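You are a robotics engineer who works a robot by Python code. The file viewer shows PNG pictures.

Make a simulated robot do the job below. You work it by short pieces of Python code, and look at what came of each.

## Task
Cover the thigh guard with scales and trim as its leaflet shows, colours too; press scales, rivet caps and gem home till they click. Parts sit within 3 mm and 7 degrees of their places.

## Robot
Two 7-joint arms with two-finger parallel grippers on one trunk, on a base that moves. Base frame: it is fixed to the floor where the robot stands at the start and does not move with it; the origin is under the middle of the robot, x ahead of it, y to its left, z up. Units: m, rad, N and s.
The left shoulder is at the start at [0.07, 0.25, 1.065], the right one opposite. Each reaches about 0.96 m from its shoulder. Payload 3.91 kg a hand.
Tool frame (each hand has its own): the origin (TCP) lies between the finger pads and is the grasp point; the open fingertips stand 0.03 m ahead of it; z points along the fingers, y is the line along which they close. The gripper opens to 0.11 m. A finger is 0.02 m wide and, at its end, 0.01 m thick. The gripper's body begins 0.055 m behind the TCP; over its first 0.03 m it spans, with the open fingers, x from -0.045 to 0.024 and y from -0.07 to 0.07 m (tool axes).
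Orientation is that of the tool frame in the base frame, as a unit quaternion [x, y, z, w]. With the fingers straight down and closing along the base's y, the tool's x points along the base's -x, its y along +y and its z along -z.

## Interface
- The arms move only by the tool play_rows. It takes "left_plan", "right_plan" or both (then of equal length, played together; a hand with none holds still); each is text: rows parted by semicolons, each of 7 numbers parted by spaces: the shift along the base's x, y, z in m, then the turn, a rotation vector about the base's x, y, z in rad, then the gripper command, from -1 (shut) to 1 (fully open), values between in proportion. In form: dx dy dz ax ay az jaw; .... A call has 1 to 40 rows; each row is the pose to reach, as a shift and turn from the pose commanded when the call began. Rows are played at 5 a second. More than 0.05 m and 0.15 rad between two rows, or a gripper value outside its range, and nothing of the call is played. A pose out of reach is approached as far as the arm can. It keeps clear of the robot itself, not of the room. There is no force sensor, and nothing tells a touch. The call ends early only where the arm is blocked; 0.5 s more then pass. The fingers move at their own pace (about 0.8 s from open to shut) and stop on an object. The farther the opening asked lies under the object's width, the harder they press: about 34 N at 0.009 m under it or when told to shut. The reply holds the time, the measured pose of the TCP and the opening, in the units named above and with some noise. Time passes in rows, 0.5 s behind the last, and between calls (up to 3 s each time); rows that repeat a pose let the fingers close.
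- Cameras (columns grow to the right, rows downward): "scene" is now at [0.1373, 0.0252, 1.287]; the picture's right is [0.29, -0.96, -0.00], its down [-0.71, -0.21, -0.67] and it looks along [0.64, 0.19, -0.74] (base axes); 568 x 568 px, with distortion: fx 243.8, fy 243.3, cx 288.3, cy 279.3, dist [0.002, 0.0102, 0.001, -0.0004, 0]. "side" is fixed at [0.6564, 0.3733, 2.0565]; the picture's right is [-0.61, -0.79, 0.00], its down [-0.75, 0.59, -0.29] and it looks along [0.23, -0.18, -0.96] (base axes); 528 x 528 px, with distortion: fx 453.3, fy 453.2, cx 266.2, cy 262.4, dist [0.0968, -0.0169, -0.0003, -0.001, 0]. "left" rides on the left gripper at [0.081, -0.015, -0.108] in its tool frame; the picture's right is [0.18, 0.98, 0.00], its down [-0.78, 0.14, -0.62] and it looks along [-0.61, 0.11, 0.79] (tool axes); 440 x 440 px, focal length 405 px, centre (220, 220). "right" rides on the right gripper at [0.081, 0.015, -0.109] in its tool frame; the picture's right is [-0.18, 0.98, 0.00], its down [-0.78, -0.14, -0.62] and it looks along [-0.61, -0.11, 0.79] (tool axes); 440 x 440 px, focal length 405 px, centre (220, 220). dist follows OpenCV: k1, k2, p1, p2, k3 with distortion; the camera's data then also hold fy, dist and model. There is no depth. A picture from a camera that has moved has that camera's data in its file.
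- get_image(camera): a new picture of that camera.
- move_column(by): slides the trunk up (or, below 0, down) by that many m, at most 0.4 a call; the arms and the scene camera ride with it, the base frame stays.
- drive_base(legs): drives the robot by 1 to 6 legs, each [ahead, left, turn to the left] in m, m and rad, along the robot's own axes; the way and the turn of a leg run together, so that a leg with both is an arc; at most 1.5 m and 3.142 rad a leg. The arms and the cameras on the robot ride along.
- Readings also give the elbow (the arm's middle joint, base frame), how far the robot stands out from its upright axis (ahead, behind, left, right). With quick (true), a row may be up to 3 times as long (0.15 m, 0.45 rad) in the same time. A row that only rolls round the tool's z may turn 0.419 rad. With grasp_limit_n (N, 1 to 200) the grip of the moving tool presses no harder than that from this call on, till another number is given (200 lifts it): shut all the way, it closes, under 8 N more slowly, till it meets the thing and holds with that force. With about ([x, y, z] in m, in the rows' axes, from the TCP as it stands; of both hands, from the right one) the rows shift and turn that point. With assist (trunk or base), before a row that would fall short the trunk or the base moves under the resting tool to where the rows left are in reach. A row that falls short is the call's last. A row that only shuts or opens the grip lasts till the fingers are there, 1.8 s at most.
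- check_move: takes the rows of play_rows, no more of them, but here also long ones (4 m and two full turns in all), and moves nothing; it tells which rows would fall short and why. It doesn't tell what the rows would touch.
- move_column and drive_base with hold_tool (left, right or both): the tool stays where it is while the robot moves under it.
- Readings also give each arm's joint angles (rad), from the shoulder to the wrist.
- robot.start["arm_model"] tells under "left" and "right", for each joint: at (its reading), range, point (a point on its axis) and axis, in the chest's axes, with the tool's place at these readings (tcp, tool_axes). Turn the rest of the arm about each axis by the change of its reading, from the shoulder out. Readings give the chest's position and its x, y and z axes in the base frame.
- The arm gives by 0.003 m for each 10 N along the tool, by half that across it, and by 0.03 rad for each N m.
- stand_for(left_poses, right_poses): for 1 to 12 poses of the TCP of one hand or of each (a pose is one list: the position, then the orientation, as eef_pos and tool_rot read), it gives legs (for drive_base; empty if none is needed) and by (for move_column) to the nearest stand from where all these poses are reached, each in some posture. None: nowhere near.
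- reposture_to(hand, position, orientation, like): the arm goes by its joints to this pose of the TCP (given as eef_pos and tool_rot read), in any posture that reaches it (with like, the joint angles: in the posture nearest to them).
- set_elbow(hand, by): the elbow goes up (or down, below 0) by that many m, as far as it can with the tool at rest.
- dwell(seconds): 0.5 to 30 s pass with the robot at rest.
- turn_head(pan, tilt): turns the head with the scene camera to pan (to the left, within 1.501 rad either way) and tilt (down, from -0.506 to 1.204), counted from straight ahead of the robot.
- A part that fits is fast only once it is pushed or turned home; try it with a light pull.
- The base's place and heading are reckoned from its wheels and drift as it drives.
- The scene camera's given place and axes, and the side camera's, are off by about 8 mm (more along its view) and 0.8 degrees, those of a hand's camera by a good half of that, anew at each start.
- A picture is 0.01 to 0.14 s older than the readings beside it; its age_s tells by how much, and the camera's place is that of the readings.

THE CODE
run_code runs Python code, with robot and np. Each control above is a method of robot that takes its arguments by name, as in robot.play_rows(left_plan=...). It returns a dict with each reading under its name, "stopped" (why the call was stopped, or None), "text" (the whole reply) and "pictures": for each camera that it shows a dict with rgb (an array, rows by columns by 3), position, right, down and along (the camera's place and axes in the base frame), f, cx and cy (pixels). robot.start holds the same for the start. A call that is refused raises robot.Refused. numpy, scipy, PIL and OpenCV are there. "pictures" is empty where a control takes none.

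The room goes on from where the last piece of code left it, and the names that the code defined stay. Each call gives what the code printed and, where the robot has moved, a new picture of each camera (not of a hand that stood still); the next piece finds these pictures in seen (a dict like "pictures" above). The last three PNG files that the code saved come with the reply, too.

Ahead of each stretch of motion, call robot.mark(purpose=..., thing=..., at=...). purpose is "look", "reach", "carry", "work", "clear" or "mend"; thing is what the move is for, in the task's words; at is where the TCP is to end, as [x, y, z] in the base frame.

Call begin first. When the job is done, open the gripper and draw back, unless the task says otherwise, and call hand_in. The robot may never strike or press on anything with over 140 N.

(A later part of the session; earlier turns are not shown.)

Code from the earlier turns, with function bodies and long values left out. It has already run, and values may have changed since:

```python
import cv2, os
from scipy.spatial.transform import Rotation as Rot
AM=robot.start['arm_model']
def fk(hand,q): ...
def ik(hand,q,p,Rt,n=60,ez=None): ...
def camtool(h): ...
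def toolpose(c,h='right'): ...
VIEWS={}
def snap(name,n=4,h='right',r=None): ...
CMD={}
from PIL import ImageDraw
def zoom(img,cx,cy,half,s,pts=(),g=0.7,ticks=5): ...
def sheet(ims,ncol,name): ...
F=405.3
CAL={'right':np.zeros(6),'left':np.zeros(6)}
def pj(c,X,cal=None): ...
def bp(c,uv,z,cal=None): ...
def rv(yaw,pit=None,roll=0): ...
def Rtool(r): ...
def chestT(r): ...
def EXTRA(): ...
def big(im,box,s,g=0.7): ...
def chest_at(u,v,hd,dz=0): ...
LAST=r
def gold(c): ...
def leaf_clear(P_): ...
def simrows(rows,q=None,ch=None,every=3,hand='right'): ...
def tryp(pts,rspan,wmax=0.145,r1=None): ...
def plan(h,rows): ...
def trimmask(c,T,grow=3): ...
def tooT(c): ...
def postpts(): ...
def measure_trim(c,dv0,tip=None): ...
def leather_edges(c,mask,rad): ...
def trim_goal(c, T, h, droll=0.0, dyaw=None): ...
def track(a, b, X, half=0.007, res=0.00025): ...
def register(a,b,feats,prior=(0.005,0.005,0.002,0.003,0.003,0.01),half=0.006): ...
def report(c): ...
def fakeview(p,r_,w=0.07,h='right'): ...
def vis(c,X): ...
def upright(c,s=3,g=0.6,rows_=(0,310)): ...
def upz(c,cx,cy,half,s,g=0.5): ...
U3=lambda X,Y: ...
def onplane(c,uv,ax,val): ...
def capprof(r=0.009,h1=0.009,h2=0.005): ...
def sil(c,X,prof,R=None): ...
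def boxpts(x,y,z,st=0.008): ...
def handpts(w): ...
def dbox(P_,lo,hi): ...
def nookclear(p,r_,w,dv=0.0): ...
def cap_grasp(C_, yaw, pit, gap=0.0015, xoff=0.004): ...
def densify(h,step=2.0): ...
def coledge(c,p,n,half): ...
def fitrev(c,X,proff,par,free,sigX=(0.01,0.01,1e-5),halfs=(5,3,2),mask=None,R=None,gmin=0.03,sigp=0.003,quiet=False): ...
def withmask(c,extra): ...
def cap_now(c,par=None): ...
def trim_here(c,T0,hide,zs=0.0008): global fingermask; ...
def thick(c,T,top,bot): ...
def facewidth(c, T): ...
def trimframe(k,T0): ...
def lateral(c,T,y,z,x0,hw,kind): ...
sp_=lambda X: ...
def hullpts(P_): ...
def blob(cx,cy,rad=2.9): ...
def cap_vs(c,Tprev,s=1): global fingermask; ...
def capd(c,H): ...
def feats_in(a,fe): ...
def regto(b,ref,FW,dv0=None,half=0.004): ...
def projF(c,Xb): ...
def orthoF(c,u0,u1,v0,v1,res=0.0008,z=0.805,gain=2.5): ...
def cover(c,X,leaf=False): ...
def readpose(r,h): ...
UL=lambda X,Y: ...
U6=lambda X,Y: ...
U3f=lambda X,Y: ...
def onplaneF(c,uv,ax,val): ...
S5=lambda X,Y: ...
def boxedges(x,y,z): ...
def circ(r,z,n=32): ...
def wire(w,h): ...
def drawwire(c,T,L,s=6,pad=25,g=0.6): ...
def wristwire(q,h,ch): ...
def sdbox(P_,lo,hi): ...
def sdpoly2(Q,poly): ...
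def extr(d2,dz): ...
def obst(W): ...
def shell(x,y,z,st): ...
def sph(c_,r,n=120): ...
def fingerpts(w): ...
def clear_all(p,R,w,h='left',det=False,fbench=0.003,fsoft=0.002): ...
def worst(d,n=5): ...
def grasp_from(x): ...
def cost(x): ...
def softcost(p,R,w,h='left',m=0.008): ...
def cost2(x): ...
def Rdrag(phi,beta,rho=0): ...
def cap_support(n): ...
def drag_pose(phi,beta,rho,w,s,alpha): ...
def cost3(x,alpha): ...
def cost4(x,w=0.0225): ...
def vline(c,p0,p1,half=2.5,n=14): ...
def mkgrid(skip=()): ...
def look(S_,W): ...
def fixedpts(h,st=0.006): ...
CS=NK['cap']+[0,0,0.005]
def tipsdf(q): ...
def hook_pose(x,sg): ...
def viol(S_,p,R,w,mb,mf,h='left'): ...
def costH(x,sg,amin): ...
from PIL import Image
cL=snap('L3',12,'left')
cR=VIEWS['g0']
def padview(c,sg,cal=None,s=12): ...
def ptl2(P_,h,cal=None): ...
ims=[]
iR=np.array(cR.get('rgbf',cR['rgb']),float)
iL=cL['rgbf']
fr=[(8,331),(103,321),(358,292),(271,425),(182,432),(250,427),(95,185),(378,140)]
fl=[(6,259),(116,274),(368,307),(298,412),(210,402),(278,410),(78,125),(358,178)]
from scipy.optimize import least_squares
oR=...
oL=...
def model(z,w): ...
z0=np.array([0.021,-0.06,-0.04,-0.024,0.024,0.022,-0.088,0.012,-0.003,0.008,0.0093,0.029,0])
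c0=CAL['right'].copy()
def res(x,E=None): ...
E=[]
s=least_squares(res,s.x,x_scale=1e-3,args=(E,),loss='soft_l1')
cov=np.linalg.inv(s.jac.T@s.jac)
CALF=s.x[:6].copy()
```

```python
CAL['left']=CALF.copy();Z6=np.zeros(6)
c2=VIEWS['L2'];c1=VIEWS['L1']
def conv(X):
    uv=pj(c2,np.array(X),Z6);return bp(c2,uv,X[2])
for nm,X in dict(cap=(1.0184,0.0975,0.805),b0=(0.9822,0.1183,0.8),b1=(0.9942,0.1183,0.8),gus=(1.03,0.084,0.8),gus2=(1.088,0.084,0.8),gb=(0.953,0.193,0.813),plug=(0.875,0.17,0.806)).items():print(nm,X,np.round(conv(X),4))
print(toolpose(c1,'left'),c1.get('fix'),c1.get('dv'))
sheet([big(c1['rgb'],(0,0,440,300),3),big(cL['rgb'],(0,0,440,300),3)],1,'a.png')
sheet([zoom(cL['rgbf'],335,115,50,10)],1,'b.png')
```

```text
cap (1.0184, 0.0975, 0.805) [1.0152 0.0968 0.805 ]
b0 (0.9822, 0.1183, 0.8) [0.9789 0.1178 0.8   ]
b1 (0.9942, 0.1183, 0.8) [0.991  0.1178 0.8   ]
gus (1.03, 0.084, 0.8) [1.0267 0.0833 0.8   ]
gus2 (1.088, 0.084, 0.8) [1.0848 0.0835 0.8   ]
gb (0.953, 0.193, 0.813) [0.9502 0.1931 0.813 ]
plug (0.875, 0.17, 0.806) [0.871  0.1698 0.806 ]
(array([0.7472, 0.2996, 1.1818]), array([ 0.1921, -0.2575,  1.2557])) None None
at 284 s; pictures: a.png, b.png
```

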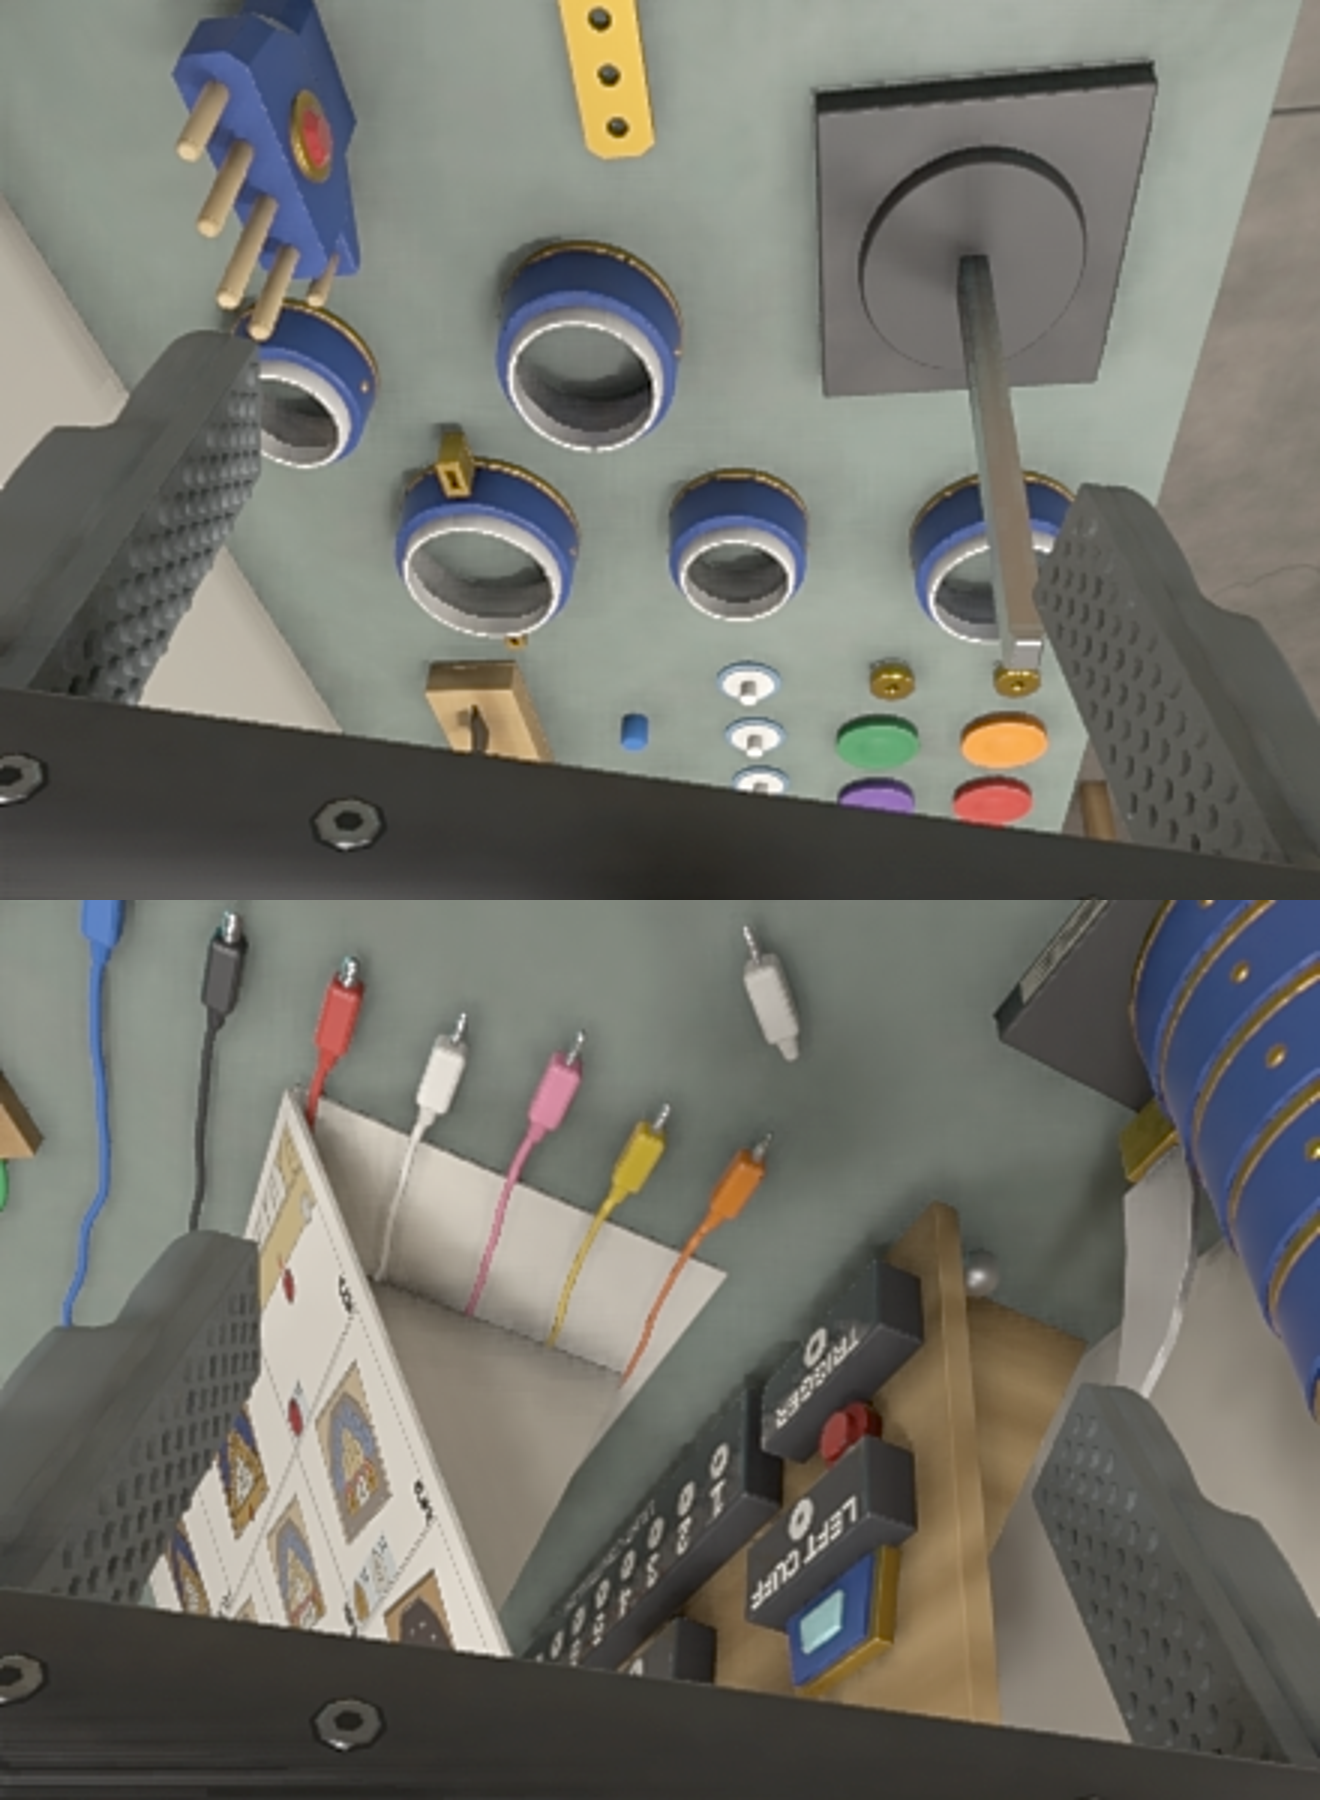

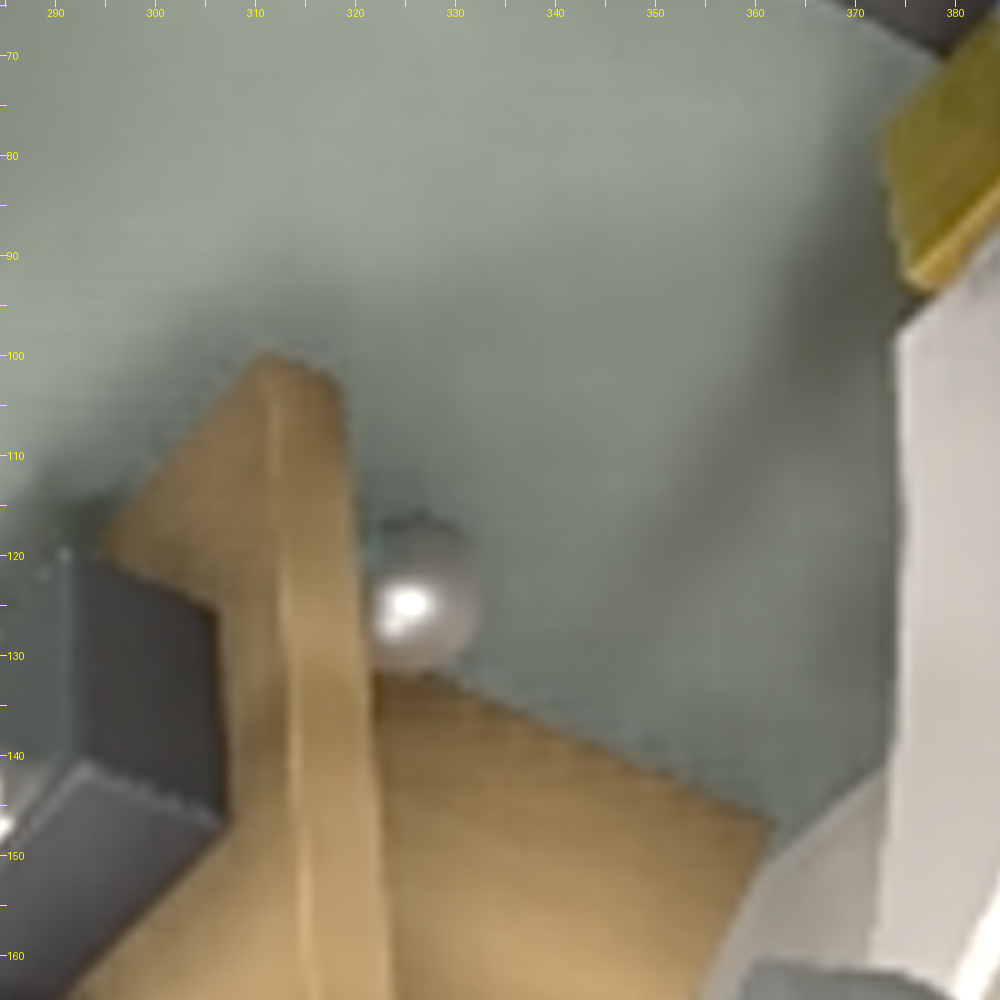

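```python
OFF=np.array([-0.0032,-0.0006,0.0])
def Rhook(phi,beta,rho=0):
    z=np.array([np.sin(phi)*np.cos(beta),-np.cos(phi)*np.cos(beta),-np.sin(beta)]);x=np.array([np.sin(phi)*np.sin(beta),-np.cos(phi)*np.sin(beta),np.cos(beta)])
    return np.c_[x,np.cross(z,x),z]@Rot.from_euler('z',rho).as_matrix()
def hookF(phi,beta,rho,w,cs,d=0.004,o=0.002):
    R=Rhook(phi,beta,rho);q=np.array([-0.0098,-(w/2+d),0.0297-o]);return np.array(cs)+0.009*R[:,0]-R@q,R
def rawclear(p,R,w): return clear_all(p,R,w,det=True,fbench=-0.004,fsoft=0)
for beta in(20,25,30):
    for phi in(10,15,20,25,30):
        best=None
        for w in(0.06,0.07,0.08,0.09,0.1,0.11):
            p,R=hookF(np.radians(phi),np.radians(beta),0,w,CS);d=rawclear(p,R,w);sc_=min(v for k,v in d.items() if k not in('F_gusset','F_bench'))
            if best is None or sc_>best[0]+0.0005:best=(sc_,w,d)
        print(beta,phi,best[1],worst(best[2],7))
```

```text
20 10 0.11 B_cone -6.8, F_sock -1.2, F_fin -0.5, F_plugs 0.6, F_gusset 1.3, B_gbase 2.8, B_sock 8.4
20 15 0.1 F_plugs 1.0, B_cone 1.1, F_gusset 1.1, F_sock 3.0, B_gbase 4.0, F_fin 5.8, F_leaf 6.0
20 20 0.08 B_cone 1.0, F_gusset 1.1, B_gbase 5.3, B_sock 8.0, B_bench 8.7, B_fin 9.5, F_sock 10.4
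20 25 0.08 F_gusset 1.2, B_bench 8.7, F_leaf 8.7, B_cone 9.1, F_board 9.1, B_gbase 11.4, F_bench 12.6
20 30 0.08 F_gusset 1.3, F_leaf 6.3, F_board 6.6, B_bench 8.7, F_boxes 8.7, B_plugs 11.5, F_bench 12.6
25 10 0.11 B_cone -7.5, F_gusset -1.0, F_plugs 0.1, F_fin 0.5, F_sock 5.0, B_sock 8.8, B_fin 10.7
25 15 0.1 F_gusset -1.0, F_plugs 0.6, B_cone 2.4, F_leaf 3.8, F_sock 5.7, F_fin 6.1, B_sock 10.9
25 20 0.08 F_gusset -1.0, B_cone 3.8, B_sock 8.0, B_fin 9.1, F_leaf 10.2, F_sock 11.0, F_board 11.6
25 25 0.08 F_gusset -0.9, F_leaf 8.6, F_board 9.1, B_cone 11.2, F_boxes 12.0, F_bench 12.1, F_plugs 14.6
25 30 0.08 F_gusset -0.6, F_leaf 5.8, F_board 6.6, F_boxes 7.6, F_bench 12.1, B_bench 16.2, F_plugs 16.4
30 10 0.11 B_cone -6.8, F_gusset -3.1, F_plugs -0.4, F_fin 3.4, F_leaf 8.9, B_sock 9.8, B_fin 10.3
30 15 0.1 F_gusset -3.1, F_plugs 0.2, F_leaf 1.7, B_cone 2.7, F_fin 6.4, F_bench 11.6, B_fin 11.7
30 20 0.08 F_gusset -3.0, B_cone 7.1, B_fin 8.0, B_sock 8.9, F_leaf 9.7, F_bench 11.6, F_board 11.6
30 25 0.08 F_gusset -2.8, F_leaf 7.6, F_board 9.2, F_boxes 11.1, F_bench 11.6, B_fin 13.7, B_cone 14.0
30 30 0.08 F_gusset -2.5, F_leaf 5.5, F_boxes 6.5, F_board 6.6, B_boxes 11.4, F_bench 11.6, B_board 15.2
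at 284 s; pictures: none, as the robot has not moved
```

```python
print(np.abs(Rtool(rv(np.radians(115),np.radians(67)))-Rhook(np.radians(25),np.radians(23))).max())
def graspL(C_,phi,pit,gap=0.0013,xoff=0.0045):
    p,r_=cap_grasp(C_,phi+np.pi/2,pit,gap,xoff);return p,Rtool(r_)
def mc(p,R,w,skip=('F_bench',)):
    d=rawclear(p,R,w);return min(v for k,v in d.items() if k not in skip),d
for pit in(0.4,0.6,0.8):
    print('pit',pit)
    for v in(0.135,0.145,0.155,0.165):
        row=[]
        for u in(0.95,0.96,0.97,0.98,0.99,1.0):
            b=max((mc(*graspL((u,v,0.8),np.radians(f),pit),0.028)[0],f) for f in range(0,100,10))
            row.append('%5.1f/%2d'%(b[0]*1000,b[1]))
        print(v,' '.join(row))
print('drag poses')
for beta in(23,35,45):
    for cs in[(1.015,0.108),(1.012,0.118),(1.008,0.128),(1.0,0.138),(0.99,0.147),(0.975,0.153),(0.96,0.157)]:
        b=max((mc(*hookF(np.radians(f),np.radians(beta),0,w,(*cs,0.805),0.005,0.004),w)[0],f,w) for f in range(20,100,10) for w in(0.04,0.06,0.08,0.1))
        print(beta,cs,np.round(b,4),worst(mc(*hookF(np.radians(b[1]),np.radians(beta),0,b[2],(*cs,0.805),0.005,0.004),b[2])[1],4))
```

```text
2.220446049250313e-16
pit 0.4
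0.135   7.6/80   3.1/70   0.2/50  -0.7/50  -3.0/40  -5.3/50
0.145  12.0/70   8.2/60   7.3/60   3.9/50   0.2/60  -1.9/60
0.155  14.0/90  10.4/80   9.7/70   6.0/70   1.8/70  -1.4/70
0.165   4.5/40   4.0/90   2.8/80   1.8/80  -2.3/90  -5.3/90
pit 0.6
0.135  12.8/70  12.7/40   6.5/40   2.0/50  -4.8/50  -4.5/60
0.145  14.6/70  16.4/50  10.8/50   4.0/60   1.3/60   1.0/60
0.155  14.0/90  13.2/90  10.7/90   8.7/80   4.6/80  -0.7/80
0.165   4.2/80   4.0/90   4.0/90   4.0/90   2.2/80  -2.3/90
pit 0.8
0.135  10.5/80  13.8/40   7.0/40   3.5/50  -3.3/50  -4.6/60
0.145  13.9/40  13.7/60  12.7/60   6.0/60   2.3/60   1.4/70
0.155  14.1/90  13.7/90   9.9/90   9.8/90   8.2/90   4.5/80
0.165   4.5/90   4.0/90   2.7/90   2.4/90   2.4/90  -0.1/90
drag poses
23 (1.015, 0.108) [ 0.0079 30.      0.08  ] F_board 7.9, F_gusset 8.6, F_leaf 9.7, F_boxes 11.3
23 (1.012, 0.118) [ 0.0103 30.      0.08  ] F_board 10.3, B_cone 10.6, F_plugs 11.0, F_bench 11.5
23 (1.008, 0.128) [ 0.0085 30.      0.08  ] B_cone 8.5, F_plugs 8.5, B_plugs 9.4, F_bench 11.5
23 (1.0, 0.138) [ 0.0041 30.      0.08  ] B_plugs 4.1, F_plugs 5.8, F_board 9.9, B_cone 10.4
23 (0.99, 0.147) [ 0.0045 30.      0.06  ] B_cone 4.5, B_plugs 5.5, F_plugs 8.2, F_bench 11.5
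23 (0.975, 0.153) [ 0.0044 30.      0.04  ] B_cone 4.4, B_ring 5.8, F_plugs 10.7, F_bench 11.5
23 (0.96, 0.157) [ 0.0041 40.      0.04  ] B_plugs 4.1, F_plugs 5.6, B_ring 6.1, F_bench 11.5
35 (1.015, 0.108) [ 0.0044 30.      0.08  ] F_gusset 4.4, F_board 7.9, F_leaf 8.0, F_boxes 8.9
35 (1.012, 0.118) [ 0.0103 30.      0.08  ] F_bench 9.9, F_board 10.3, F_boxes 11.9, F_leaf 13.3
35 (1.008, 0.128) [ 0.0102 30.      0.08  ] F_bench 9.9, B_cone 10.2, F_plugs 11.1, F_board 11.8
35 (1.0, 0.138) [ 0.0115 40.      0.08  ] F_bench 9.9, F_plugs 11.5, F_board 12.1, F_boxes 12.6
35 (0.99, 0.147) [ 0.0097 50.      0.08  ] F_boxes 9.7, F_bench 9.9, F_plugs 12.3, F_board 14.4
35 (0.975, 0.153) [ 0.011 50.     0.06 ] F_bench 9.9, F_plugs 11.0, F_boxes 11.8, B_plugs 17.8
35 (0.96, 0.157) [ 0.0107 70.      0.08  ] F_bench 9.9, F_boxes 10.7, F_plugs 11.4, F_leaf 11.7
45 (1.015, 0.108) [-0.0047 20.      0.08  ] B_board -4.7, B_boxes -4.1, F_gusset 0.5, B_fin 5.4
45 (1.012, 0.118) [-0.0042 30.      0.08  ] B_board -4.2, B_boxes -1.2, F_bench 8.4, F_board 10.3
45 (1.008, 0.128) [ 0.0025 20.      0.08  ] B_cone 2.5, B_board 5.8, B_fin 7.5, F_plugs 8.2
45 (1.0, 0.138) [ 0.0085 40.      0.08  ] F_bench 8.4, B_board 8.5, F_boxes 11.0, F_board 12.1
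45 (0.99, 0.147) [ 0.0079 50.      0.08  ] F_boxes 7.9, F_bench 8.4, F_board 14.3, F_plugs 14.7
45 (0.975, 0.153) [ 0.0098 50.      0.06  ] F_bench 8.4, F_boxes 9.8, F_plugs 13.3, F_board 16.0
45 (0.96, 0.157) [ 0.0119 50.      0.04  ] F_bench 8.4, F_boxes 11.9, F_plugs 12.1, F_board 21.4
at 284 s; pictures: none, as the robot has not moved
```

```python
def tippose(tip,phi,beta,w,d=0.004,o=0.002):
    R=Rhook(np.radians(phi),np.radians(beta));q=np.array([-0.0098,-(w/2+d),0.0297-o]);return np.array(tip)-R@q,R
def armclear(q,ch,hand='left'):
    pc,Rc=ch;t,R,pts,axs=fk(hand,q);Pw=pc+pts@Rc.T;el,wr=Pw[3],Pw[5];S_=el+np.linspace(0,1,25)[:,None]*(wr-el)
    d=obst(S_-OFF);k=min(d,key=lambda k:d[k].min());return d[k].min()-0.047,k,el
ch=chestT(LAST);q0=np.array(LAST['left_joint angles'])
print(ch[0],CMD['left'])
pH,RH=hookF(np.radians(25),np.radians(23),0,0.08,CS);print(pH)
rs=np.random.RandomState(0);rg=np.array(AM['left']['range']);sol=[]
for i in range(60):
    q,e,pts=ik('left',rs.uniform(rg[:,0],rg[:,1]),ch[1].T@(pH+OFF-ch[0]),ch[1].T@RH,n=200)
    t,R,_,_=fk('left',q)
    if e<1e-4 and np.abs(ch[1]@R-RH).max()<1e-2:sol.append(q)
for q in sorted(sol,key=lambda q:(q[5]>0,q[2])):
    a=armclear(q,ch);print(np.round(q,2),'%.3f'%a[0],a[1],np.round(a[2],3))
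```

```text
[ 0.2745 -0.1591  1.2465] [array([0.81, 0.28, 1.11]), array([-0.2274, -0.2991, -1.2859]), 1.0]
[0.9709 0.0954 0.8331]
[ 1.46  0.79 -2.45  1.24 -2.33 -0.75  0.62] 0.020 cone [0.678 0.329 1.199]
[ 1.3   0.89 -2.12  1.24 -2.67 -0.66  0.8 ] 0.021 cone [0.648 0.355 1.165]
[ 1.21  0.92 -1.96  1.24 -2.85 -0.64  0.91] 0.021 cone [0.634 0.363 1.148]
[ 1.2   0.92 -1.95  1.24 -2.86 -0.63  0.91] 0.021 cone [0.634 0.363 1.147]
[ 1.2   0.92 -1.95  1.24 -2.86 -0.63  0.91] 0.021 cone [0.633 0.363 1.147]
[ 1.2   0.92 -1.95  1.24 -2.86 -0.63  0.91] 0.021 cone [0.633 0.363 1.147]
[ 0.87  0.94 -1.39  1.24  2.85 -0.63  1.27] 0.021 cone [0.592 0.372 1.088]
[ 0.84  0.93 -1.33  1.24  2.79 -0.64  1.31] 0.021 cone [0.588 0.371 1.081]
[ 0.64  0.88 -0.98  1.24  2.45 -0.71  1.51] 0.021 cone [0.565 0.361 1.039]
[ 0.46  0.75 -0.58  1.24  2.07 -0.86  1.68] -0.001 fins2 [0.54  0.332 0.987]
[ 0.36  0.54 -0.18  1.24  1.69 -1.09  1.77] -0.025 fins2 [0.524 0.271 0.931]
[ 0.34  0.43 -0.01  1.24  1.53 -1.21  1.77] -0.033 fins2 [0.524 0.235 0.912]
[ 0.39  0.19  0.34  1.24  1.19 -1.47  1.72] -0.043 fins2 [0.539 0.148 0.892]
[ 0.45  0.07  0.54  1.24  1.   -1.6   1.65] -0.038 fins2 [0.556 0.101 0.895]
[ 0.48  0.01  0.64  1.24  0.9  -1.66  1.61] -0.029 fins2 [0.566 0.08  0.9  ]
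[ 0.94 -0.24  1.5   1.24  0.01 -1.91  1.1 ] 0.021 cone [ 0.674 -0.025  1.015]
[ 0.99 -0.24  1.58  1.24 -0.08 -1.91  1.04] 0.021 cone [ 0.684 -0.027  1.03 ]
[ 1.34 -0.13  2.2   1.24 -0.71 -1.76  0.67] 0.020 cone [0.746 0.01  1.144]
[ 1.41 -0.07  2.34  1.24 -0.85 -1.69  0.6 ] 0.020 cone [0.755 0.03  1.169]
[ 1.45 -0.03  2.43  1.24 -0.94 -1.64  0.56] 0.020 cone [0.759 0.046 1.183]
[ 1.39  0.84 -2.3   1.24  0.65  0.7  -2.44] 0.021 cone [0.664 0.343 1.184]
[ 1.36  0.86 -2.25  1.24  0.6   0.69 -2.41] 0.021 cone [0.659 0.347 1.178]
[ 1.14  0.93 -1.84  1.24  0.17  0.62 -2.16] 0.021 cone [0.625 0.367 1.136]
[ 1.13  0.93 -1.82  1.24  0.15  0.62 -2.15] 0.021 cone [0.624 0.367 1.134]
[ 1.04  0.94 -1.67  1.24 -0.01  0.62 -2.04] 0.021 cone [0.612 0.371 1.117]
[ 1.04  0.94 -1.66  1.24 -0.01  0.62 -2.04] 0.021 cone [0.612 0.371 1.117]
[ 1.03  0.94 -1.66  1.24 -0.01  0.62 -2.04] 0.021 cone [0.612 0.371 1.117]
[ 0.93  0.94 -1.49  1.24 -0.19  0.63 -1.93] 0.021 cone [0.599 0.372 1.098]
[ 0.92  0.94 -1.47  1.24 -0.22  0.63 -1.91] 0.021 cone [0.598 0.372 1.096]
[ 0.85  0.93 -1.35  1.24 -0.33  0.64 -1.84] 0.021 cone [0.589 0.372 1.083]
[ 0.64  0.88 -0.98  1.24 -0.7   0.71 -1.63] 0.021 cone [0.564 0.361 1.039]
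[ 0.51  0.8  -0.71  1.24 -0.95  0.8  -1.51] 0.006 fins2 [0.548 0.344 1.005]
[ 0.35  0.32  0.16  1.24 -1.77  1.34 -1.38] -0.039 fins2 [0.528 0.195 0.898]
[ 0.37  0.23  0.29  1.24 -1.89  1.43 -1.41] -0.042 fins2 [0.535 0.163 0.893]
[ 0.42  0.11  0.47  1.24 -2.07  1.55 -1.46] -0.041 fins2 [0.549 0.119 0.893]
[ 0.45  0.06  0.56  1.24 -2.16  1.61 -1.5 ] -0.036 fins2 [0.558 0.097 0.896]
[ 0.49  0.01  0.65  1.24 -2.25  1.67 -1.54] -0.027 fins2 [0.568 0.077 0.901]
[ 0.52 -0.04  0.73  1.24 -2.34  1.71 -1.58] -0.018 fins2 [0.578 0.06  0.908]
[ 0.79 -0.21  1.24  1.24 -2.86  1.89 -1.87] 0.021 cone [ 0.642 -0.011  0.972]
[ 1.1  -0.23  1.78  1.24  2.86  1.89 -2.22] 0.021 cone [ 0.706 -0.024  1.066]
[ 1.16 -0.22  1.87  1.24  2.76  1.87 -2.29] 0.021 cone [ 0.717 -0.02   1.084]
at 284 s; pictures: none, as the robot has not moved
```

```python
def fkT(q,ch,hand='left'):
    t,R,pts,axs=fk(hand,q);return ch[0]+ch[1]@t,ch[1]@R,ch[0]+pts@ch[1].T
def ikT(q,p,R,ch,hand='left',ez=None):
    q,e,pts=ik(hand,q,ch[1].T@(np.array(p)-ch[0]),ch[1].T@R,n=200,ez=None if ez is None else ez-ch[0][2]);return q,e
WP=dict(A=tippose((0.92,0.16,0.92),55,35,0.08),B=tippose((0.985,0.15,0.845),42,29,0.08),C=tippose((1.008,0.12,0.823),29,24,0.08),H=(pH,RH),
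  D1=hookF(np.radians(30),np.radians(35),0,0.08,(1.012,0.115,0.805)),D2=hookF(np.radians(40),np.radians(38),0,0.08,(1.0,0.138,0.805)),D3=hookF(np.radians(55),np.radians(40),0,0.06,(0.96,0.147,0.805)),G=graspL((0.96,0.147,0.8),np.radians(55),0.5))
for nm,q in(('b2',[1.04,0.94,-1.66,1.24,0,0.62,-2.04]),('b1',[0.64,0.88,-0.98,1.24,2.45,-0.71,1.51])):
    print(nm);qh=np.array(q)
    for order in(['H','C','B','A'],['H','D1','D2','D3','G']):
        q=qh.copy()
        for k in order:
            p,R=WP[k];q,e=ikT(q,p+OFF,R,ch);a=armclear(q,ch);print(k,'%.4f'%e,np.round(q,2),'%.3f'%a[0],a[1],np.round(a[2],3),'|',worst(rawclear(p,R,{'G':0.028,'D3':0.06}.get(k,0.08)),3))
            if k=='A':qA=q.copy()
    for s_ in np.linspace(0,1,11):
        q=q0+s_*(qA-q0);p,R,Pw=fkT(q,ch);print('  js %.1f'%s_,np.round(p,3),'z',np.round(R[:,2],2),'x',np.round(R[:,0],2),worst(rawclear(p-OFF,R,0.11),2))
```

```text
b2
H 0.0000 [ 1.04  0.94 -1.67  1.24 -0.01  0.62 -2.04] 0.021 cone [0.612 0.371 1.118] | F_gusset -0.1, F_leaf 8.6, F_board 9.1
C 0.0000 [ 1.04  1.02 -1.66  1.33  0.01  0.54 -2.04] 0.043 cone [0.592 0.392 1.13 ] | F_board 8.9, B_cone 9.4, F_plugs 17.3
B 0.0000 [ 1.09  1.15 -1.71  1.58  0.02  0.2  -1.93] 0.054 fins2 [0.561 0.422 1.161] | F_board 20.6, F_leaf 28.4, F_fin 29.0
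A 0.0000 [ 1.67  1.29 -2.25  1.99  0.16 -0.22 -1.83] 0.108 stand [0.529 0.448 1.247] | F_leaf 25.1, F_boxes 57.6, B_leaf 58.9
H 0.0000 [ 1.04  0.94 -1.67  1.24 -0.01  0.62 -2.04] 0.021 cone [0.612 0.371 1.118] | F_gusset -0.1, F_leaf 8.6, F_board 9.1
D1 0.0000 [ 1.25  0.97 -1.92  1.37 -0.16  0.4  -1.77] 0.033 cone [0.624 0.378 1.165] | F_board 9.8, F_bench 11.1, F_boxes 11.9
D2 0.0000 [ 1.32  1.01 -2.02  1.49 -0.16  0.18 -1.65] 0.062 cone [0.616 0.389 1.183] | F_bench 10.7, F_boxes 12.1, F_plugs 13.1
D3 0.0000 [ 1.39  1.06 -2.12  1.68 -0.1  -0.16 -1.55] 0.047 fins2 [0.604 0.401 1.198] | F_plugs 7.1, F_bench 10.5, F_board 16.1
G 0.0000 [ 1.65  0.9  -2.4   1.55  1.54 -0.31 -2.95] 0.066 cone [0.654 0.36  1.254] | F_bench 1.3, B_board 11.8, F_gbase 15.5
  js 0.0 [0.806 0.281 1.112] z [ 0.09 -0.33 -0.94] x [-0.25  0.9  -0.35] F_ghand 121.8, F_cone 123.1
  js 0.1 [0.832 0.286 1.083] z [ 0.2  -0.23 -0.95] x [-0.12  0.96 -0.25] F_cone 88.7, F_ghand 95.3
  js 0.2 [0.856 0.289 1.059] z [ 0.31 -0.13 -0.94] x [ 0.03  0.99 -0.13] F_cone 59.6, F_ghand 72.1
  js 0.3 [0.878 0.288 1.04 ] z [ 0.42 -0.06 -0.91] x [0.18 0.98 0.02] F_cone 35.3, F_ghand 49.5
  js 0.4 [0.896 0.281 1.025] z [ 0.52 -0.02 -0.85] x [0.34 0.92 0.18] F_cone 15.4, F_ghand 33.1
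  js 0.5 [0.911 0.269 1.012] z [ 0.61 -0.01 -0.79] x [0.47 0.81 0.35] F_cone 14.1, F_ghand 24.3
  js 0.6 [0.92  0.249 1.001] z [ 0.69 -0.05 -0.72] x [0.58 0.63 0.51] F_ghand 27.2, F_cone 32.6
  js 0.7 [0.922 0.224 0.99 ] z [ 0.74 -0.12 -0.66] x [0.65 0.41 0.64] F_cone 26.5, F_board 50.9
  js 0.8 [0.917 0.195 0.977] z [ 0.76 -0.23 -0.61] x [0.65 0.16 0.74] F_cone 18.1, F_boxes 32.9
  js 0.9 [0.902 0.164 0.962] z [ 0.73 -0.35 -0.58] x [ 0.59 -0.09  0.8 ] F_cone 33.9, F_leaf 42.4
  js 1.0 [0.878 0.133 0.944] z [ 0.67 -0.47 -0.57] x [ 0.47 -0.33  0.82] F_leaf 12.9, B_leaf 58.9
b1
H 0.0000 [ 0.64  0.88 -0.98  1.24  2.45 -0.71  1.51] 0.021 cone [0.565 0.361 1.039] | F_gusset -0.1, F_leaf 8.6, F_board 9.1
C 0.0000 [ 0.61  0.96 -0.97  1.33  2.46 -0.63  1.56] 0.026 fins2 [0.546 0.384 1.054] | F_board 8.9, B_cone 9.4, F_plugs 17.3
B 0.0000 [ 0.71  1.13 -1.18  1.58  2.31 -0.27  1.92] 0.048 fins2 [0.528 0.422 1.109] | F_board 20.6, F_leaf 28.4, F_fin 29.0
A 0.0227 [ 1.14  1.36 -1.69  1.89  2.08 -0.05  2.41] 0.086 stand [0.496 0.459 1.202] | F_leaf 25.1, F_boxes 57.6, B_leaf 58.9
H 0.0000 [ 0.64  0.88 -0.98  1.24  2.45 -0.71  1.51] 0.021 cone [0.565 0.361 1.039] | F_gusset -0.1, F_leaf 8.6, F_board 9.1
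D1 0.0000 [ 0.81  0.97 -1.23  1.37  2.21 -0.54  1.88] 0.033 cone [0.576 0.383 1.086] | F_board 9.8, F_bench 11.1, F_boxes 11.9
D2 0.0000 [ 0.91  1.05 -1.42  1.49  2.02 -0.33  2.23] 0.062 cone [0.573 0.4   1.117] | F_bench 10.7, F_boxes 12.1, F_plugs 13.1
D3 0.0138 [ 1.21  1.1  -1.88  1.6   1.62 -0.06  2.93] 0.053 fins2 [0.584 0.41  1.171] | F_plugs 7.1, F_bench 10.5, F_board 16.1
G 0.0158 [ 1.31  1.02 -1.88  1.46  1.67 -0.52  2.93] 0.041 cone [0.615 0.389 1.183] | F_bench 1.3, B_board 11.8, F_gbase 15.5
  js 0.0 [0.806 0.281 1.112] z [ 0.09 -0.33 -0.94] x [-0.25  0.9  -0.35] F_ghand 121.8, F_cone 123.1
  js 0.1 [0.821 0.26  1.092] z [ 0.14 -0.4  -0.91] x [-0.54  0.74 -0.41] F_cone 102.6, F_ghand 112.8
  js 0.2 [0.834 0.241 1.072] z [ 0.19 -0.45 -0.87] x [-0.78  0.47 -0.42] F_cone 94.1, F_ghand 112.3
  js 0.3 [0.845 0.223 1.054] z [ 0.24 -0.5  -0.83] x [-0.92  0.15 -0.36] F_cone 94.1, F_leaf 107.7
  js 0.4 [0.855 0.206 1.035] z [ 0.3  -0.55 -0.78] x [-0.95 -0.18 -0.23] F_leaf 87.3, F_boxes 91.7
  js 0.5 [0.864 0.192 1.018] z [ 0.35 -0.58 -0.73] x [-0.88 -0.48 -0.04] F_boxes 65.2, F_leaf 77.0
  js 0.6 [0.87  0.179 1.001] z [ 0.41 -0.61 -0.68] x [-0.69 -0.69  0.2 ] F_boxes 51.8, F_board 58.3
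  js 0.7 [0.876 0.169 0.984] z [ 0.47 -0.62 -0.63] x [-0.44 -0.78  0.44] F_boxes 44.9, F_board 50.0
  js 0.8 [0.879 0.161 0.967] z [ 0.53 -0.62 -0.58] x [-0.14 -0.74  0.66] F_board 48.2, F_boxes 52.4
  js 0.9 [0.881 0.156 0.95 ] z [ 0.59 -0.61 -0.54] x [ 0.16 -0.56  0.81] F_leaf 45.8, F_cone 54.4
  js 1.0 [0.881 0.153 0.934] z [ 0.64 -0.59 -0.49] x [ 0.41 -0.28  0.87] F_leaf 33.8, F_cone 53.1
at 284 s; pictures: none, as the robot has not moved
```

```python
print(LAST['text'][-1500:])
PR=np.array([0.776,-0.660,0.8345]);GM=np.array([0.622,-0.016,0.81]);HO=np.array([0.778,-0.590,0.8345])
def seq(q,ch,keys,W=WP,n=8,pr=True,ez=None):
    p0,R0,_=fkT(q,ch);out=[]
    for k in keys:
        p,R=W[k];p=p+OFF;d=Rot.from_matrix(R@R0.T).as_rotvec();m6=9;em=0
        for s_ in np.linspace(0,1,n+1)[1:]:
            q,e=ikT(q,p0+s_*(p-p0),Rot.from_rotvec(s_*d).as_matrix()@R0,ch,ez=ez);m6=min(m6,abs(q[5]));em=max(em,e)
        p0,R0=p,R;a=armclear(q,ch);out.append(q.copy())
        if pr:print('%-3s'%k,'e%.4f'%em,np.round(q,2),'min|q6| %.2f'%m6,'%.3f'%a[0],a[1],np.round(a[2],3))
    return out
WP['U']=graspL((0.86,0.19,0.93),np.radians(55),0.5);WP['V']=graspL((0.66,0.05,1.02),np.radians(45),0.4);WP['W']=graspL((0.66,-0.4,0.98),np.radians(30),0.4)
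WP['P']=graspL(PR,np.radians(25),0.5)
for st in[(0.27,-0.235,-0.5),(0.27,-0.19,-0.5),(0.27,-0.16,-0.6)]:
    ch2=chest_at(*st,dz=0);ch2=(np.r_[ch2[0][:2],ch[0][2]],ch2[1]);print(st,np.round(ch2[0],3))
    q,e=ikT([1.04,1.5,-1.66,1.24,0,0.9,-2.04],pH+OFF,RH,ch2,ez=1.12)
    seq(q,ch2,['H','C','B','A']);seq(q,ch2,['D1','D2','D3','G','U','V','W','P'])
```

```text
time: 283.6
left_eef_pos: [0.4479, 0.7283, 1.11]
left_tool_rot: [0.3, 0.938, -0.055, 0.167]
left_grip_width: 0.1098
left_joint angles: [1.55, 1.525, -1.436, 1.84, 1.874, -1.456, -0.887]
left_elbow: [0.0412, 0.6503, 1.2488]
right_eef_pos: [0.9222, 0.0556, 0.938]
right_tool_rot: [-0.598, 0.782, 0.107, 0.14]
right_grip_width: 0.0361
right_joint angles: [0.871, 1.23, -1.122, 2.058, 1.248, -1.126, 0.07]
right_elbow: [0.8097, -0.3685, 1.1575]
left joints allow a turn about the tool's z of: [2.094, -3.84]
trunk travel left (down, up): [-0.679, 0.261]
robot x, y, heading: [0.308, 0.0447, 0.579]
stands out: [0.559, 0.29, 0.715, 0.7]
chest position: [0.3133, 0.0502, 1.2465]
chest axes: [[0.835, 0.5502, -0.0026], [-0.5502, 0.8351, -0.0003], [0.002, 0.0017, 1.0]]
head pan, tilt: [-1.501, 0.599]
(0.27, -0.235, -0.5) [ 0.278 -0.237  1.246]
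H   e0.0000 [-0.5   1.23 -0.04  1.33 -0.2   0.81 -2.03] min|q6| 0.81 0.021 cone [0.594 0.304 1.119]
C   e0.0000 [-0.72  1.24  0.15  1.39 -0.13  0.75 -2.05] min|q6| 0.75 0.043 cone [0.576 0.317 1.139]
B   e0.0000 [-1.13  1.2   0.53  1.62 -0.14  0.44 -1.93] min|q6| 0.44 0.054 fins2 [0.533 0.337 1.173]
A   e0.0000 [-1.12  0.83  0.88  2.02 -1.53  0.51 -0.57] min|q6| 0.39 0.111 fins2 [0.402 0.328 1.122]
D1  e0.0000 [-0.77  1.39  0.09  1.46 -0.16  0.56 -1.93] min|q6| 0.56 0.033 cone [0.613 0.313 1.183]
D2  e0.0000 [-1.07  1.37  0.37  1.57 -0.18  0.37 -1.82] min|q6| 0.37 0.062 cone [0.594 0.323 1.194]
D3  e0.0000 [-1.15  1.23  0.5   1.75 -1.12  0.11 -0.82] min|q6| 0.11 0.046 fins2 [0.541 0.336 1.179]
G   e0.0000 [-1.15  1.35  0.58  1.66 -1.6   0.52 -0.25] min|q6| 0.19 0.066 cone [0.587 0.326 1.199]
U   e0.0000 [-1.13  0.86  1.1   2.   -1.71  1.11 -0.37] min|q6| 0.61 0.177 ghand [0.413 0.332 1.133]
V   e0.0629 [-1.14  0.64  1.37  2.45 -1.49  1.53 -0.33] min|q6| 1.16 0.253 leaf [0.331 0.307 1.112]
W   e0.1073 [-1.15  2.56  0.99  2.42 -2.03  0.91  1.42] min|q6| 0.91 0.107 sign [ 0.833 -0.021  1.377]
P   e0.2639 [-1.15  2.56  0.82  2.05 -2.03  0.41  1.07] min|q6| 0.41 0.095 leaf [ 0.834 -0.019  1.374]
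(0.27, -0.19, -0.5) [ 0.278 -0.192  1.246]
H   e0.0000 [-0.42  1.25 -0.14  1.42 -0.17  0.69 -2.03] min|q6| 0.69 0.021 cone [0.604 0.345 1.119]
C   e0.0000 [-0.66  1.27  0.06  1.48 -0.09  0.63 -2.07] min|q6| 0.63 0.043 cone [0.588 0.359 1.141]
B   e0.0000 [-1.09  1.24  0.47  1.71 -0.07  0.32 -1.98] min|q6| 0.32 0.055 fins2 [0.548 0.378 1.174]
A   e0.0000 [-1.15  0.91  0.82  2.1  -1.78  0.41 -0.27] min|q6| 0.27 0.111 fins2 [0.426 0.38  1.138]
D1  e0.0000 [-0.59  1.42 -0.1   1.55 -0.13  0.45 -1.93] min|q6| 0.45 0.033 cone [0.628 0.352 1.185]
D2  e0.0000 [-0.97  1.43  0.24  1.65 -0.06  0.25 -1.9 ] min|q6| 0.25 0.062 cone [0.615 0.36  1.2  ]
D3  e0.0000 [-1.14  1.32  0.43  1.82  0.22 -0.06 -2.09] min|q6| 0.02 0.047 fins2 [0.576 0.374 1.193]
G   e0.0063 [-1.14  1.45  0.5   1.76  1.26 -0.45 -3.  ] min|q6| 0.12 0.074 cone [0.619 0.36  1.214]
U   e0.0346 [-1.14  0.98  0.98  2.18  1.13 -1.06 -3.  ] min|q6| 0.55 0.145 leaf [0.456 0.384 1.15 ]
V   e0.0747 [-0.48  0.79  1.02  2.5   1.56 -2.01 -3.  ] min|q6| 1.13 0.157 bench [0.496 0.312 1.004]
W   e0.0958 [-1.15  2.54  1.02  2.37  1.17 -0.86 -1.81] min|q6| 0.86 0.107 sign [0.833 0.034 1.375]
P   e0.3058 [-1.15  2.54  0.85  2.04  1.15 -0.41 -2.12] min|q6| 0.41 0.100 leaf [0.833 0.036 1.372]
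(0.27, -0.16, -0.6) [ 0.278 -0.163  1.246]
H   e0.0000 [-0.72  1.17  0.17  1.49 -0.19  0.65 -2.04] min|q6| 0.65 0.021 cone [0.61  0.361 1.12 ]
C   e0.0000 [-0.9   1.15  0.33  1.55 -0.18  0.59 -2.02] min|q6| 0.59 0.043 cone [0.587 0.373 1.133]
B   e0.0000 [-1.13  1.05  0.58  1.77 -0.4   0.3  -1.72] min|q6| 0.30 0.052 fins2 [0.537 0.39  1.151]
A   e0.0000 [-1.15  0.75  0.86  2.15 -1.86  0.47 -0.24] min|q6| 0.29 0.111 fins2 [0.423 0.383 1.119]
D1  e0.0000 [-1.02  1.31  0.34  1.61 -0.2   0.41 -1.89] min|q6| 0.41 0.033 cone [0.632 0.368 1.181]
D2  e0.0000 [-1.14  1.26  0.47  1.71 -0.41  0.22 -1.61] min|q6| 0.22 0.062 cone [0.608 0.378 1.183]
D3  e0.0000 [-0.99  0.98  0.5   1.88 -2.04  0.29 -0.05] min|q6| 0.11 0.042 fins2 [0.523 0.381 1.115]
G   e0.0000 [-1.06  1.2   0.57  1.8  -1.89  0.62  0.01] min|q6| 0.34 0.066 cone [0.593 0.38  1.166]
U   e0.0000 [-1.14  0.76  1.1   2.15 -1.82  1.11 -0.2 ] min|q6| 0.68 0.151 stand [0.43  0.385 1.123]
V   e0.0854 [-1.15  0.66  1.33  2.5  -1.51  1.5  -0.17] min|q6| 1.17 0.202 stand [0.392 0.377 1.117]
W   e0.1081 [-1.15  2.52  1.01  2.35 -1.98  0.9   1.4 ] min|q6| 0.90 0.087 sign [0.853 0.012 1.373]
P   e0.2900 [-1.15  2.52  0.83  2.   -2.    0.42  1.08] min|q6| 0.42 0.086 sign [0.854 0.014 1.37 ]
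at 284 s; pictures: none, as the robot has not moved
```

```python
WP['A']=tippose((0.935,0.17,0.90),42,38,0.08);WP['B']=tippose((0.985,0.15,0.848),36,31,0.08)
WP['D2']=hookF(np.radians(35),np.radians(40),0,0.08,(1.0,0.136,0.805));WP['D3']=hookF(np.radians(42),np.radians(44),0,0.05,(0.96,0.147,0.805));WP['G']=graspL((0.96,0.147,0.8),np.radians(50),0.55)
for k in('A','B','D2','D3','G'):print(k,worst(rawclear(*WP[k],{'G':0.028,'D3':0.05}.get(k,0.08)),5))
def rowsto(p0,R0,keys,yaw0):
    pass
for dz in(0,-0.10,-0.18):
    ch2=(ch[0]+[0,0,dz],ch[1]);print('dz',dz)
    q=q0.copy();p0,R0,_=fkT(q0,ch)
    for s_ in np.linspace(0,1,6)[1:]:q,e=ikT(q,p0,R0,(ch[0]+[0,0,dz*s_],ch[1]))
    print('after column',np.round(q,2),np.round(armclear(q,ch2)[2],3))
    W2=dict(WP)
    for i,(yw,pt,pp) in enumerate([(-2.0,-0.2,(0.82,0.26,1.07)),(-2.8,0.1,(0.84,0.23,1.03)),(-3.5,0.5,(0.86,0.19,0.99))]):W2['R%d'%i]=(np.array(pp),Rtool(rv(yw,pt)))
    seq(q,ch2,['R0','R1','R2','A','B','C','H','D1','D2','D3','G','U'],W=W2)
```

```text
A F_leaf 46.4, F_boxes 56.1, F_board 56.2, F_cone 62.5, F_fin 66.9
B F_board 19.7, B_cone 26.2, F_fin 27.6, F_boxes 28.5, F_cone 28.9
D2 F_bench 10.5, F_board 10.9, F_plugs 11.7, F_boxes 17.5, F_leaf 18.2
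D3 F_plugs 3.4, F_bench 9.9, F_board 14.8, F_boxes 18.2, B_plugs 31.6
G F_bench 1.3, B_board 15.2, F_gbase 15.4, B_cone 16.2, F_boxes 17.7
dz 0
after column [ 1.55  1.53 -1.44  1.84  1.87 -1.46 -0.89] [0.444 0.475 1.249]
R0  e0.0000 [ 1.51  1.38 -1.48  1.79  1.77 -1.59 -1.48] min|q6| 1.47 0.120 stand [0.501 0.46  1.243]
R1  e0.0000 [ 1.47  1.31 -1.53  1.92  1.44 -1.48 -2.08] min|q6| 1.48 0.116 stand [0.526 0.45  1.236]
R2  e0.0000 [ 1.35  1.38 -1.58  2.04  1.19 -0.94 -2.63] min|q6| 0.94 0.113 stand [0.497 0.461 1.226]
A   e0.0065 [ 1.67  1.26 -2.26  1.82 -0.76  0.14 -1.03] min|q6| 0.07 0.098 stand [0.539 0.444 1.248]
B   e0.0000 [ 1.03  1.15 -1.59  1.54 -0.4   0.34 -1.59] min|q6| 0.17 0.068 fins2 [0.557 0.422 1.154]
C   e0.0000 [ 0.86  1.02 -1.39  1.33 -0.27  0.55 -1.85] min|q6| 0.36 0.042 fins2 [0.573 0.393 1.102]
H   e0.0000 [ 0.88  0.94 -1.39  1.24 -0.29  0.63 -1.87] min|q6| 0.56 0.021 cone [0.593 0.372 1.088]
D1  e0.0000 [ 1.1   0.99 -1.67  1.37 -0.48  0.43 -1.54] min|q6| 0.43 0.033 cone [0.606 0.384 1.138]
D2  e0.0000 [ 1.24  1.03 -1.87  1.45 -0.58  0.31 -1.34] min|q6| 0.31 0.050 cone [0.608 0.392 1.168]
D3  e0.0000 [ 1.46  1.05 -2.18  1.59 -0.66  0.12 -1.1 ] min|q6| 0.12 0.075 fins2 [0.611 0.398 1.211]
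G   e0.0000 [ 1.71  0.87 -2.52  1.54 -1.26  0.18 -0.18] min|q6| 0.08 0.062 cone [0.661 0.353 1.267]
U   e0.0000 [ 2.13  1.3  -2.56  1.98 -1.71  0.61  0.18] min|q6| 0.23 0.136 stand [0.514 0.452 1.296]
dz -0.1
after column [ 1.69  1.47 -1.32  1.78  1.93 -1.69 -0.81] [0.465 0.47  1.159]
R0  e0.0000 [ 1.64  1.34 -1.37  1.75  1.84 -1.81 -1.43] min|q6| 1.71 0.075 stand [0.513 0.455 1.158]
R1  e0.0000 [ 1.59  1.29 -1.4   1.9   1.55 -1.7  -2.1 ] min|q6| 1.70 0.075 stand [0.531 0.447 1.153]
R2  e0.0000 [ 1.47  1.4  -1.43  2.07  1.37 -1.16 -2.69] min|q6| 1.16 0.086 stand [0.491 0.463 1.141]
A   e0.0434 [ 1.33  1.37 -1.48  2.05  1.32 -0.63 -2.99] min|q6| 0.63 0.082 stand [0.5   0.459 1.125]
B   e0.0344 [ 1.06  1.27 -1.48  1.89  1.08 -0.2  -2.99] min|q6| 0.20 0.033 fins2 [0.524 0.445 1.082]
C   e0.0360 [ 1.75  0.99 -2.49  1.52  0.65  0.56 -2.35] min|q6| 0.12 0.043 cone [0.626 0.386 1.172]
H   e0.0000 [ 1.69  0.91 -2.47  1.44  0.65  0.64 -2.35] min|q6| 0.57 0.021 cone [0.65  0.365 1.163]
D1  e0.0000 [ 1.83  0.91 -2.55  1.54  0.45  0.41 -2.09] min|q6| 0.41 0.033 cone [0.646 0.365 1.196]
D2  e0.0000 [ 1.88  0.95 -2.57  1.62  0.21  0.28 -1.82] min|q6| 0.28 0.050 cone [0.632 0.377 1.204]
D3  e0.0000 [ 1.93  1.03 -2.57  1.74 -0.5   0.13 -1.08] min|q6| 0.13 0.075 fins2 [0.606 0.398 1.206]
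G   e0.0000 [ 1.95  0.95 -2.56  1.67 -1.29  0.35 -0.13] min|q6| 0.15 0.062 cone [0.627 0.377 1.222]
U   e0.0000 [ 2.41  1.36 -2.56  2.03 -1.55  0.86  0.1 ] min|q6| 0.40 0.102 stand [0.481 0.461 1.207]
dz -0.18
after column [ 1.8   1.38 -1.24  1.68  1.97 -1.87 -0.75] [0.495 0.461 1.095]
R0  e0.0000 [ 1.74  1.28 -1.28  1.67  1.89 -1.99 -1.38] min|q6| 1.89 0.061 stand [0.535 0.445 1.095]
R1  e0.0000 [ 1.69  1.25 -1.3   1.84  1.62 -1.87 -2.1 ] min|q6| 1.87 0.065 stand [0.547 0.439 1.089]
R2  e0.0000 [ 1.55  1.38 -1.3   2.04  1.48 -1.34 -2.72] min|q6| 1.34 0.081 stand [0.501 0.46  1.071]
A   e0.0417 [ 1.84  1.41 -1.83  2.1   1.48 -0.7  -3.  ] min|q6| 0.70 0.088 stand [0.486 0.464 1.084]
B   e0.1056 [ 1.84  1.32 -1.83  2.03  1.48 -0.66 -3.  ] min|q6| 0.66 0.076 stand [0.518 0.452 1.093]
C   e0.1468 [ 1.84  1.27 -1.83  2.02  1.49 -0.59 -3.  ] min|q6| 0.59 0.071 stand [0.536 0.444 1.099]
H   e0.1611 [ 1.84  1.21 -1.83  2.01  1.5  -0.59 -3.  ] min|q6| 0.59 0.065 stand [0.556 0.433 1.105]
D1  e0.1579 [ 1.84  1.19 -1.83  1.97  1.5  -0.73 -3.  ] min|q6| 0.60 0.064 stand [0.564 0.428 1.107]
D2  e0.1353 [ 1.84  1.21 -1.83  1.97  1.51 -0.8  -3.  ] min|q6| 0.74 0.065 stand [0.556 0.433 1.105]
D3  e0.1223 [ 1.78  1.26 -1.83  1.97  1.48 -0.79 -3.  ] min|q6| 0.76 0.068 stand [0.543 0.441 1.091]
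G   e0.0560 [ 1.71  1.17 -1.83  1.82  1.49 -0.92 -3.  ] min|q6| 0.74 0.062 stand [0.573 0.425 1.086]
U   e0.0317 [ 1.51  1.42 -1.33  2.04  1.57 -1.24 -3.  ] min|q6| 0.90 0.084 stand [0.483 0.466 1.067]
at 284 s; pictures: none, as the robot has not moved
```

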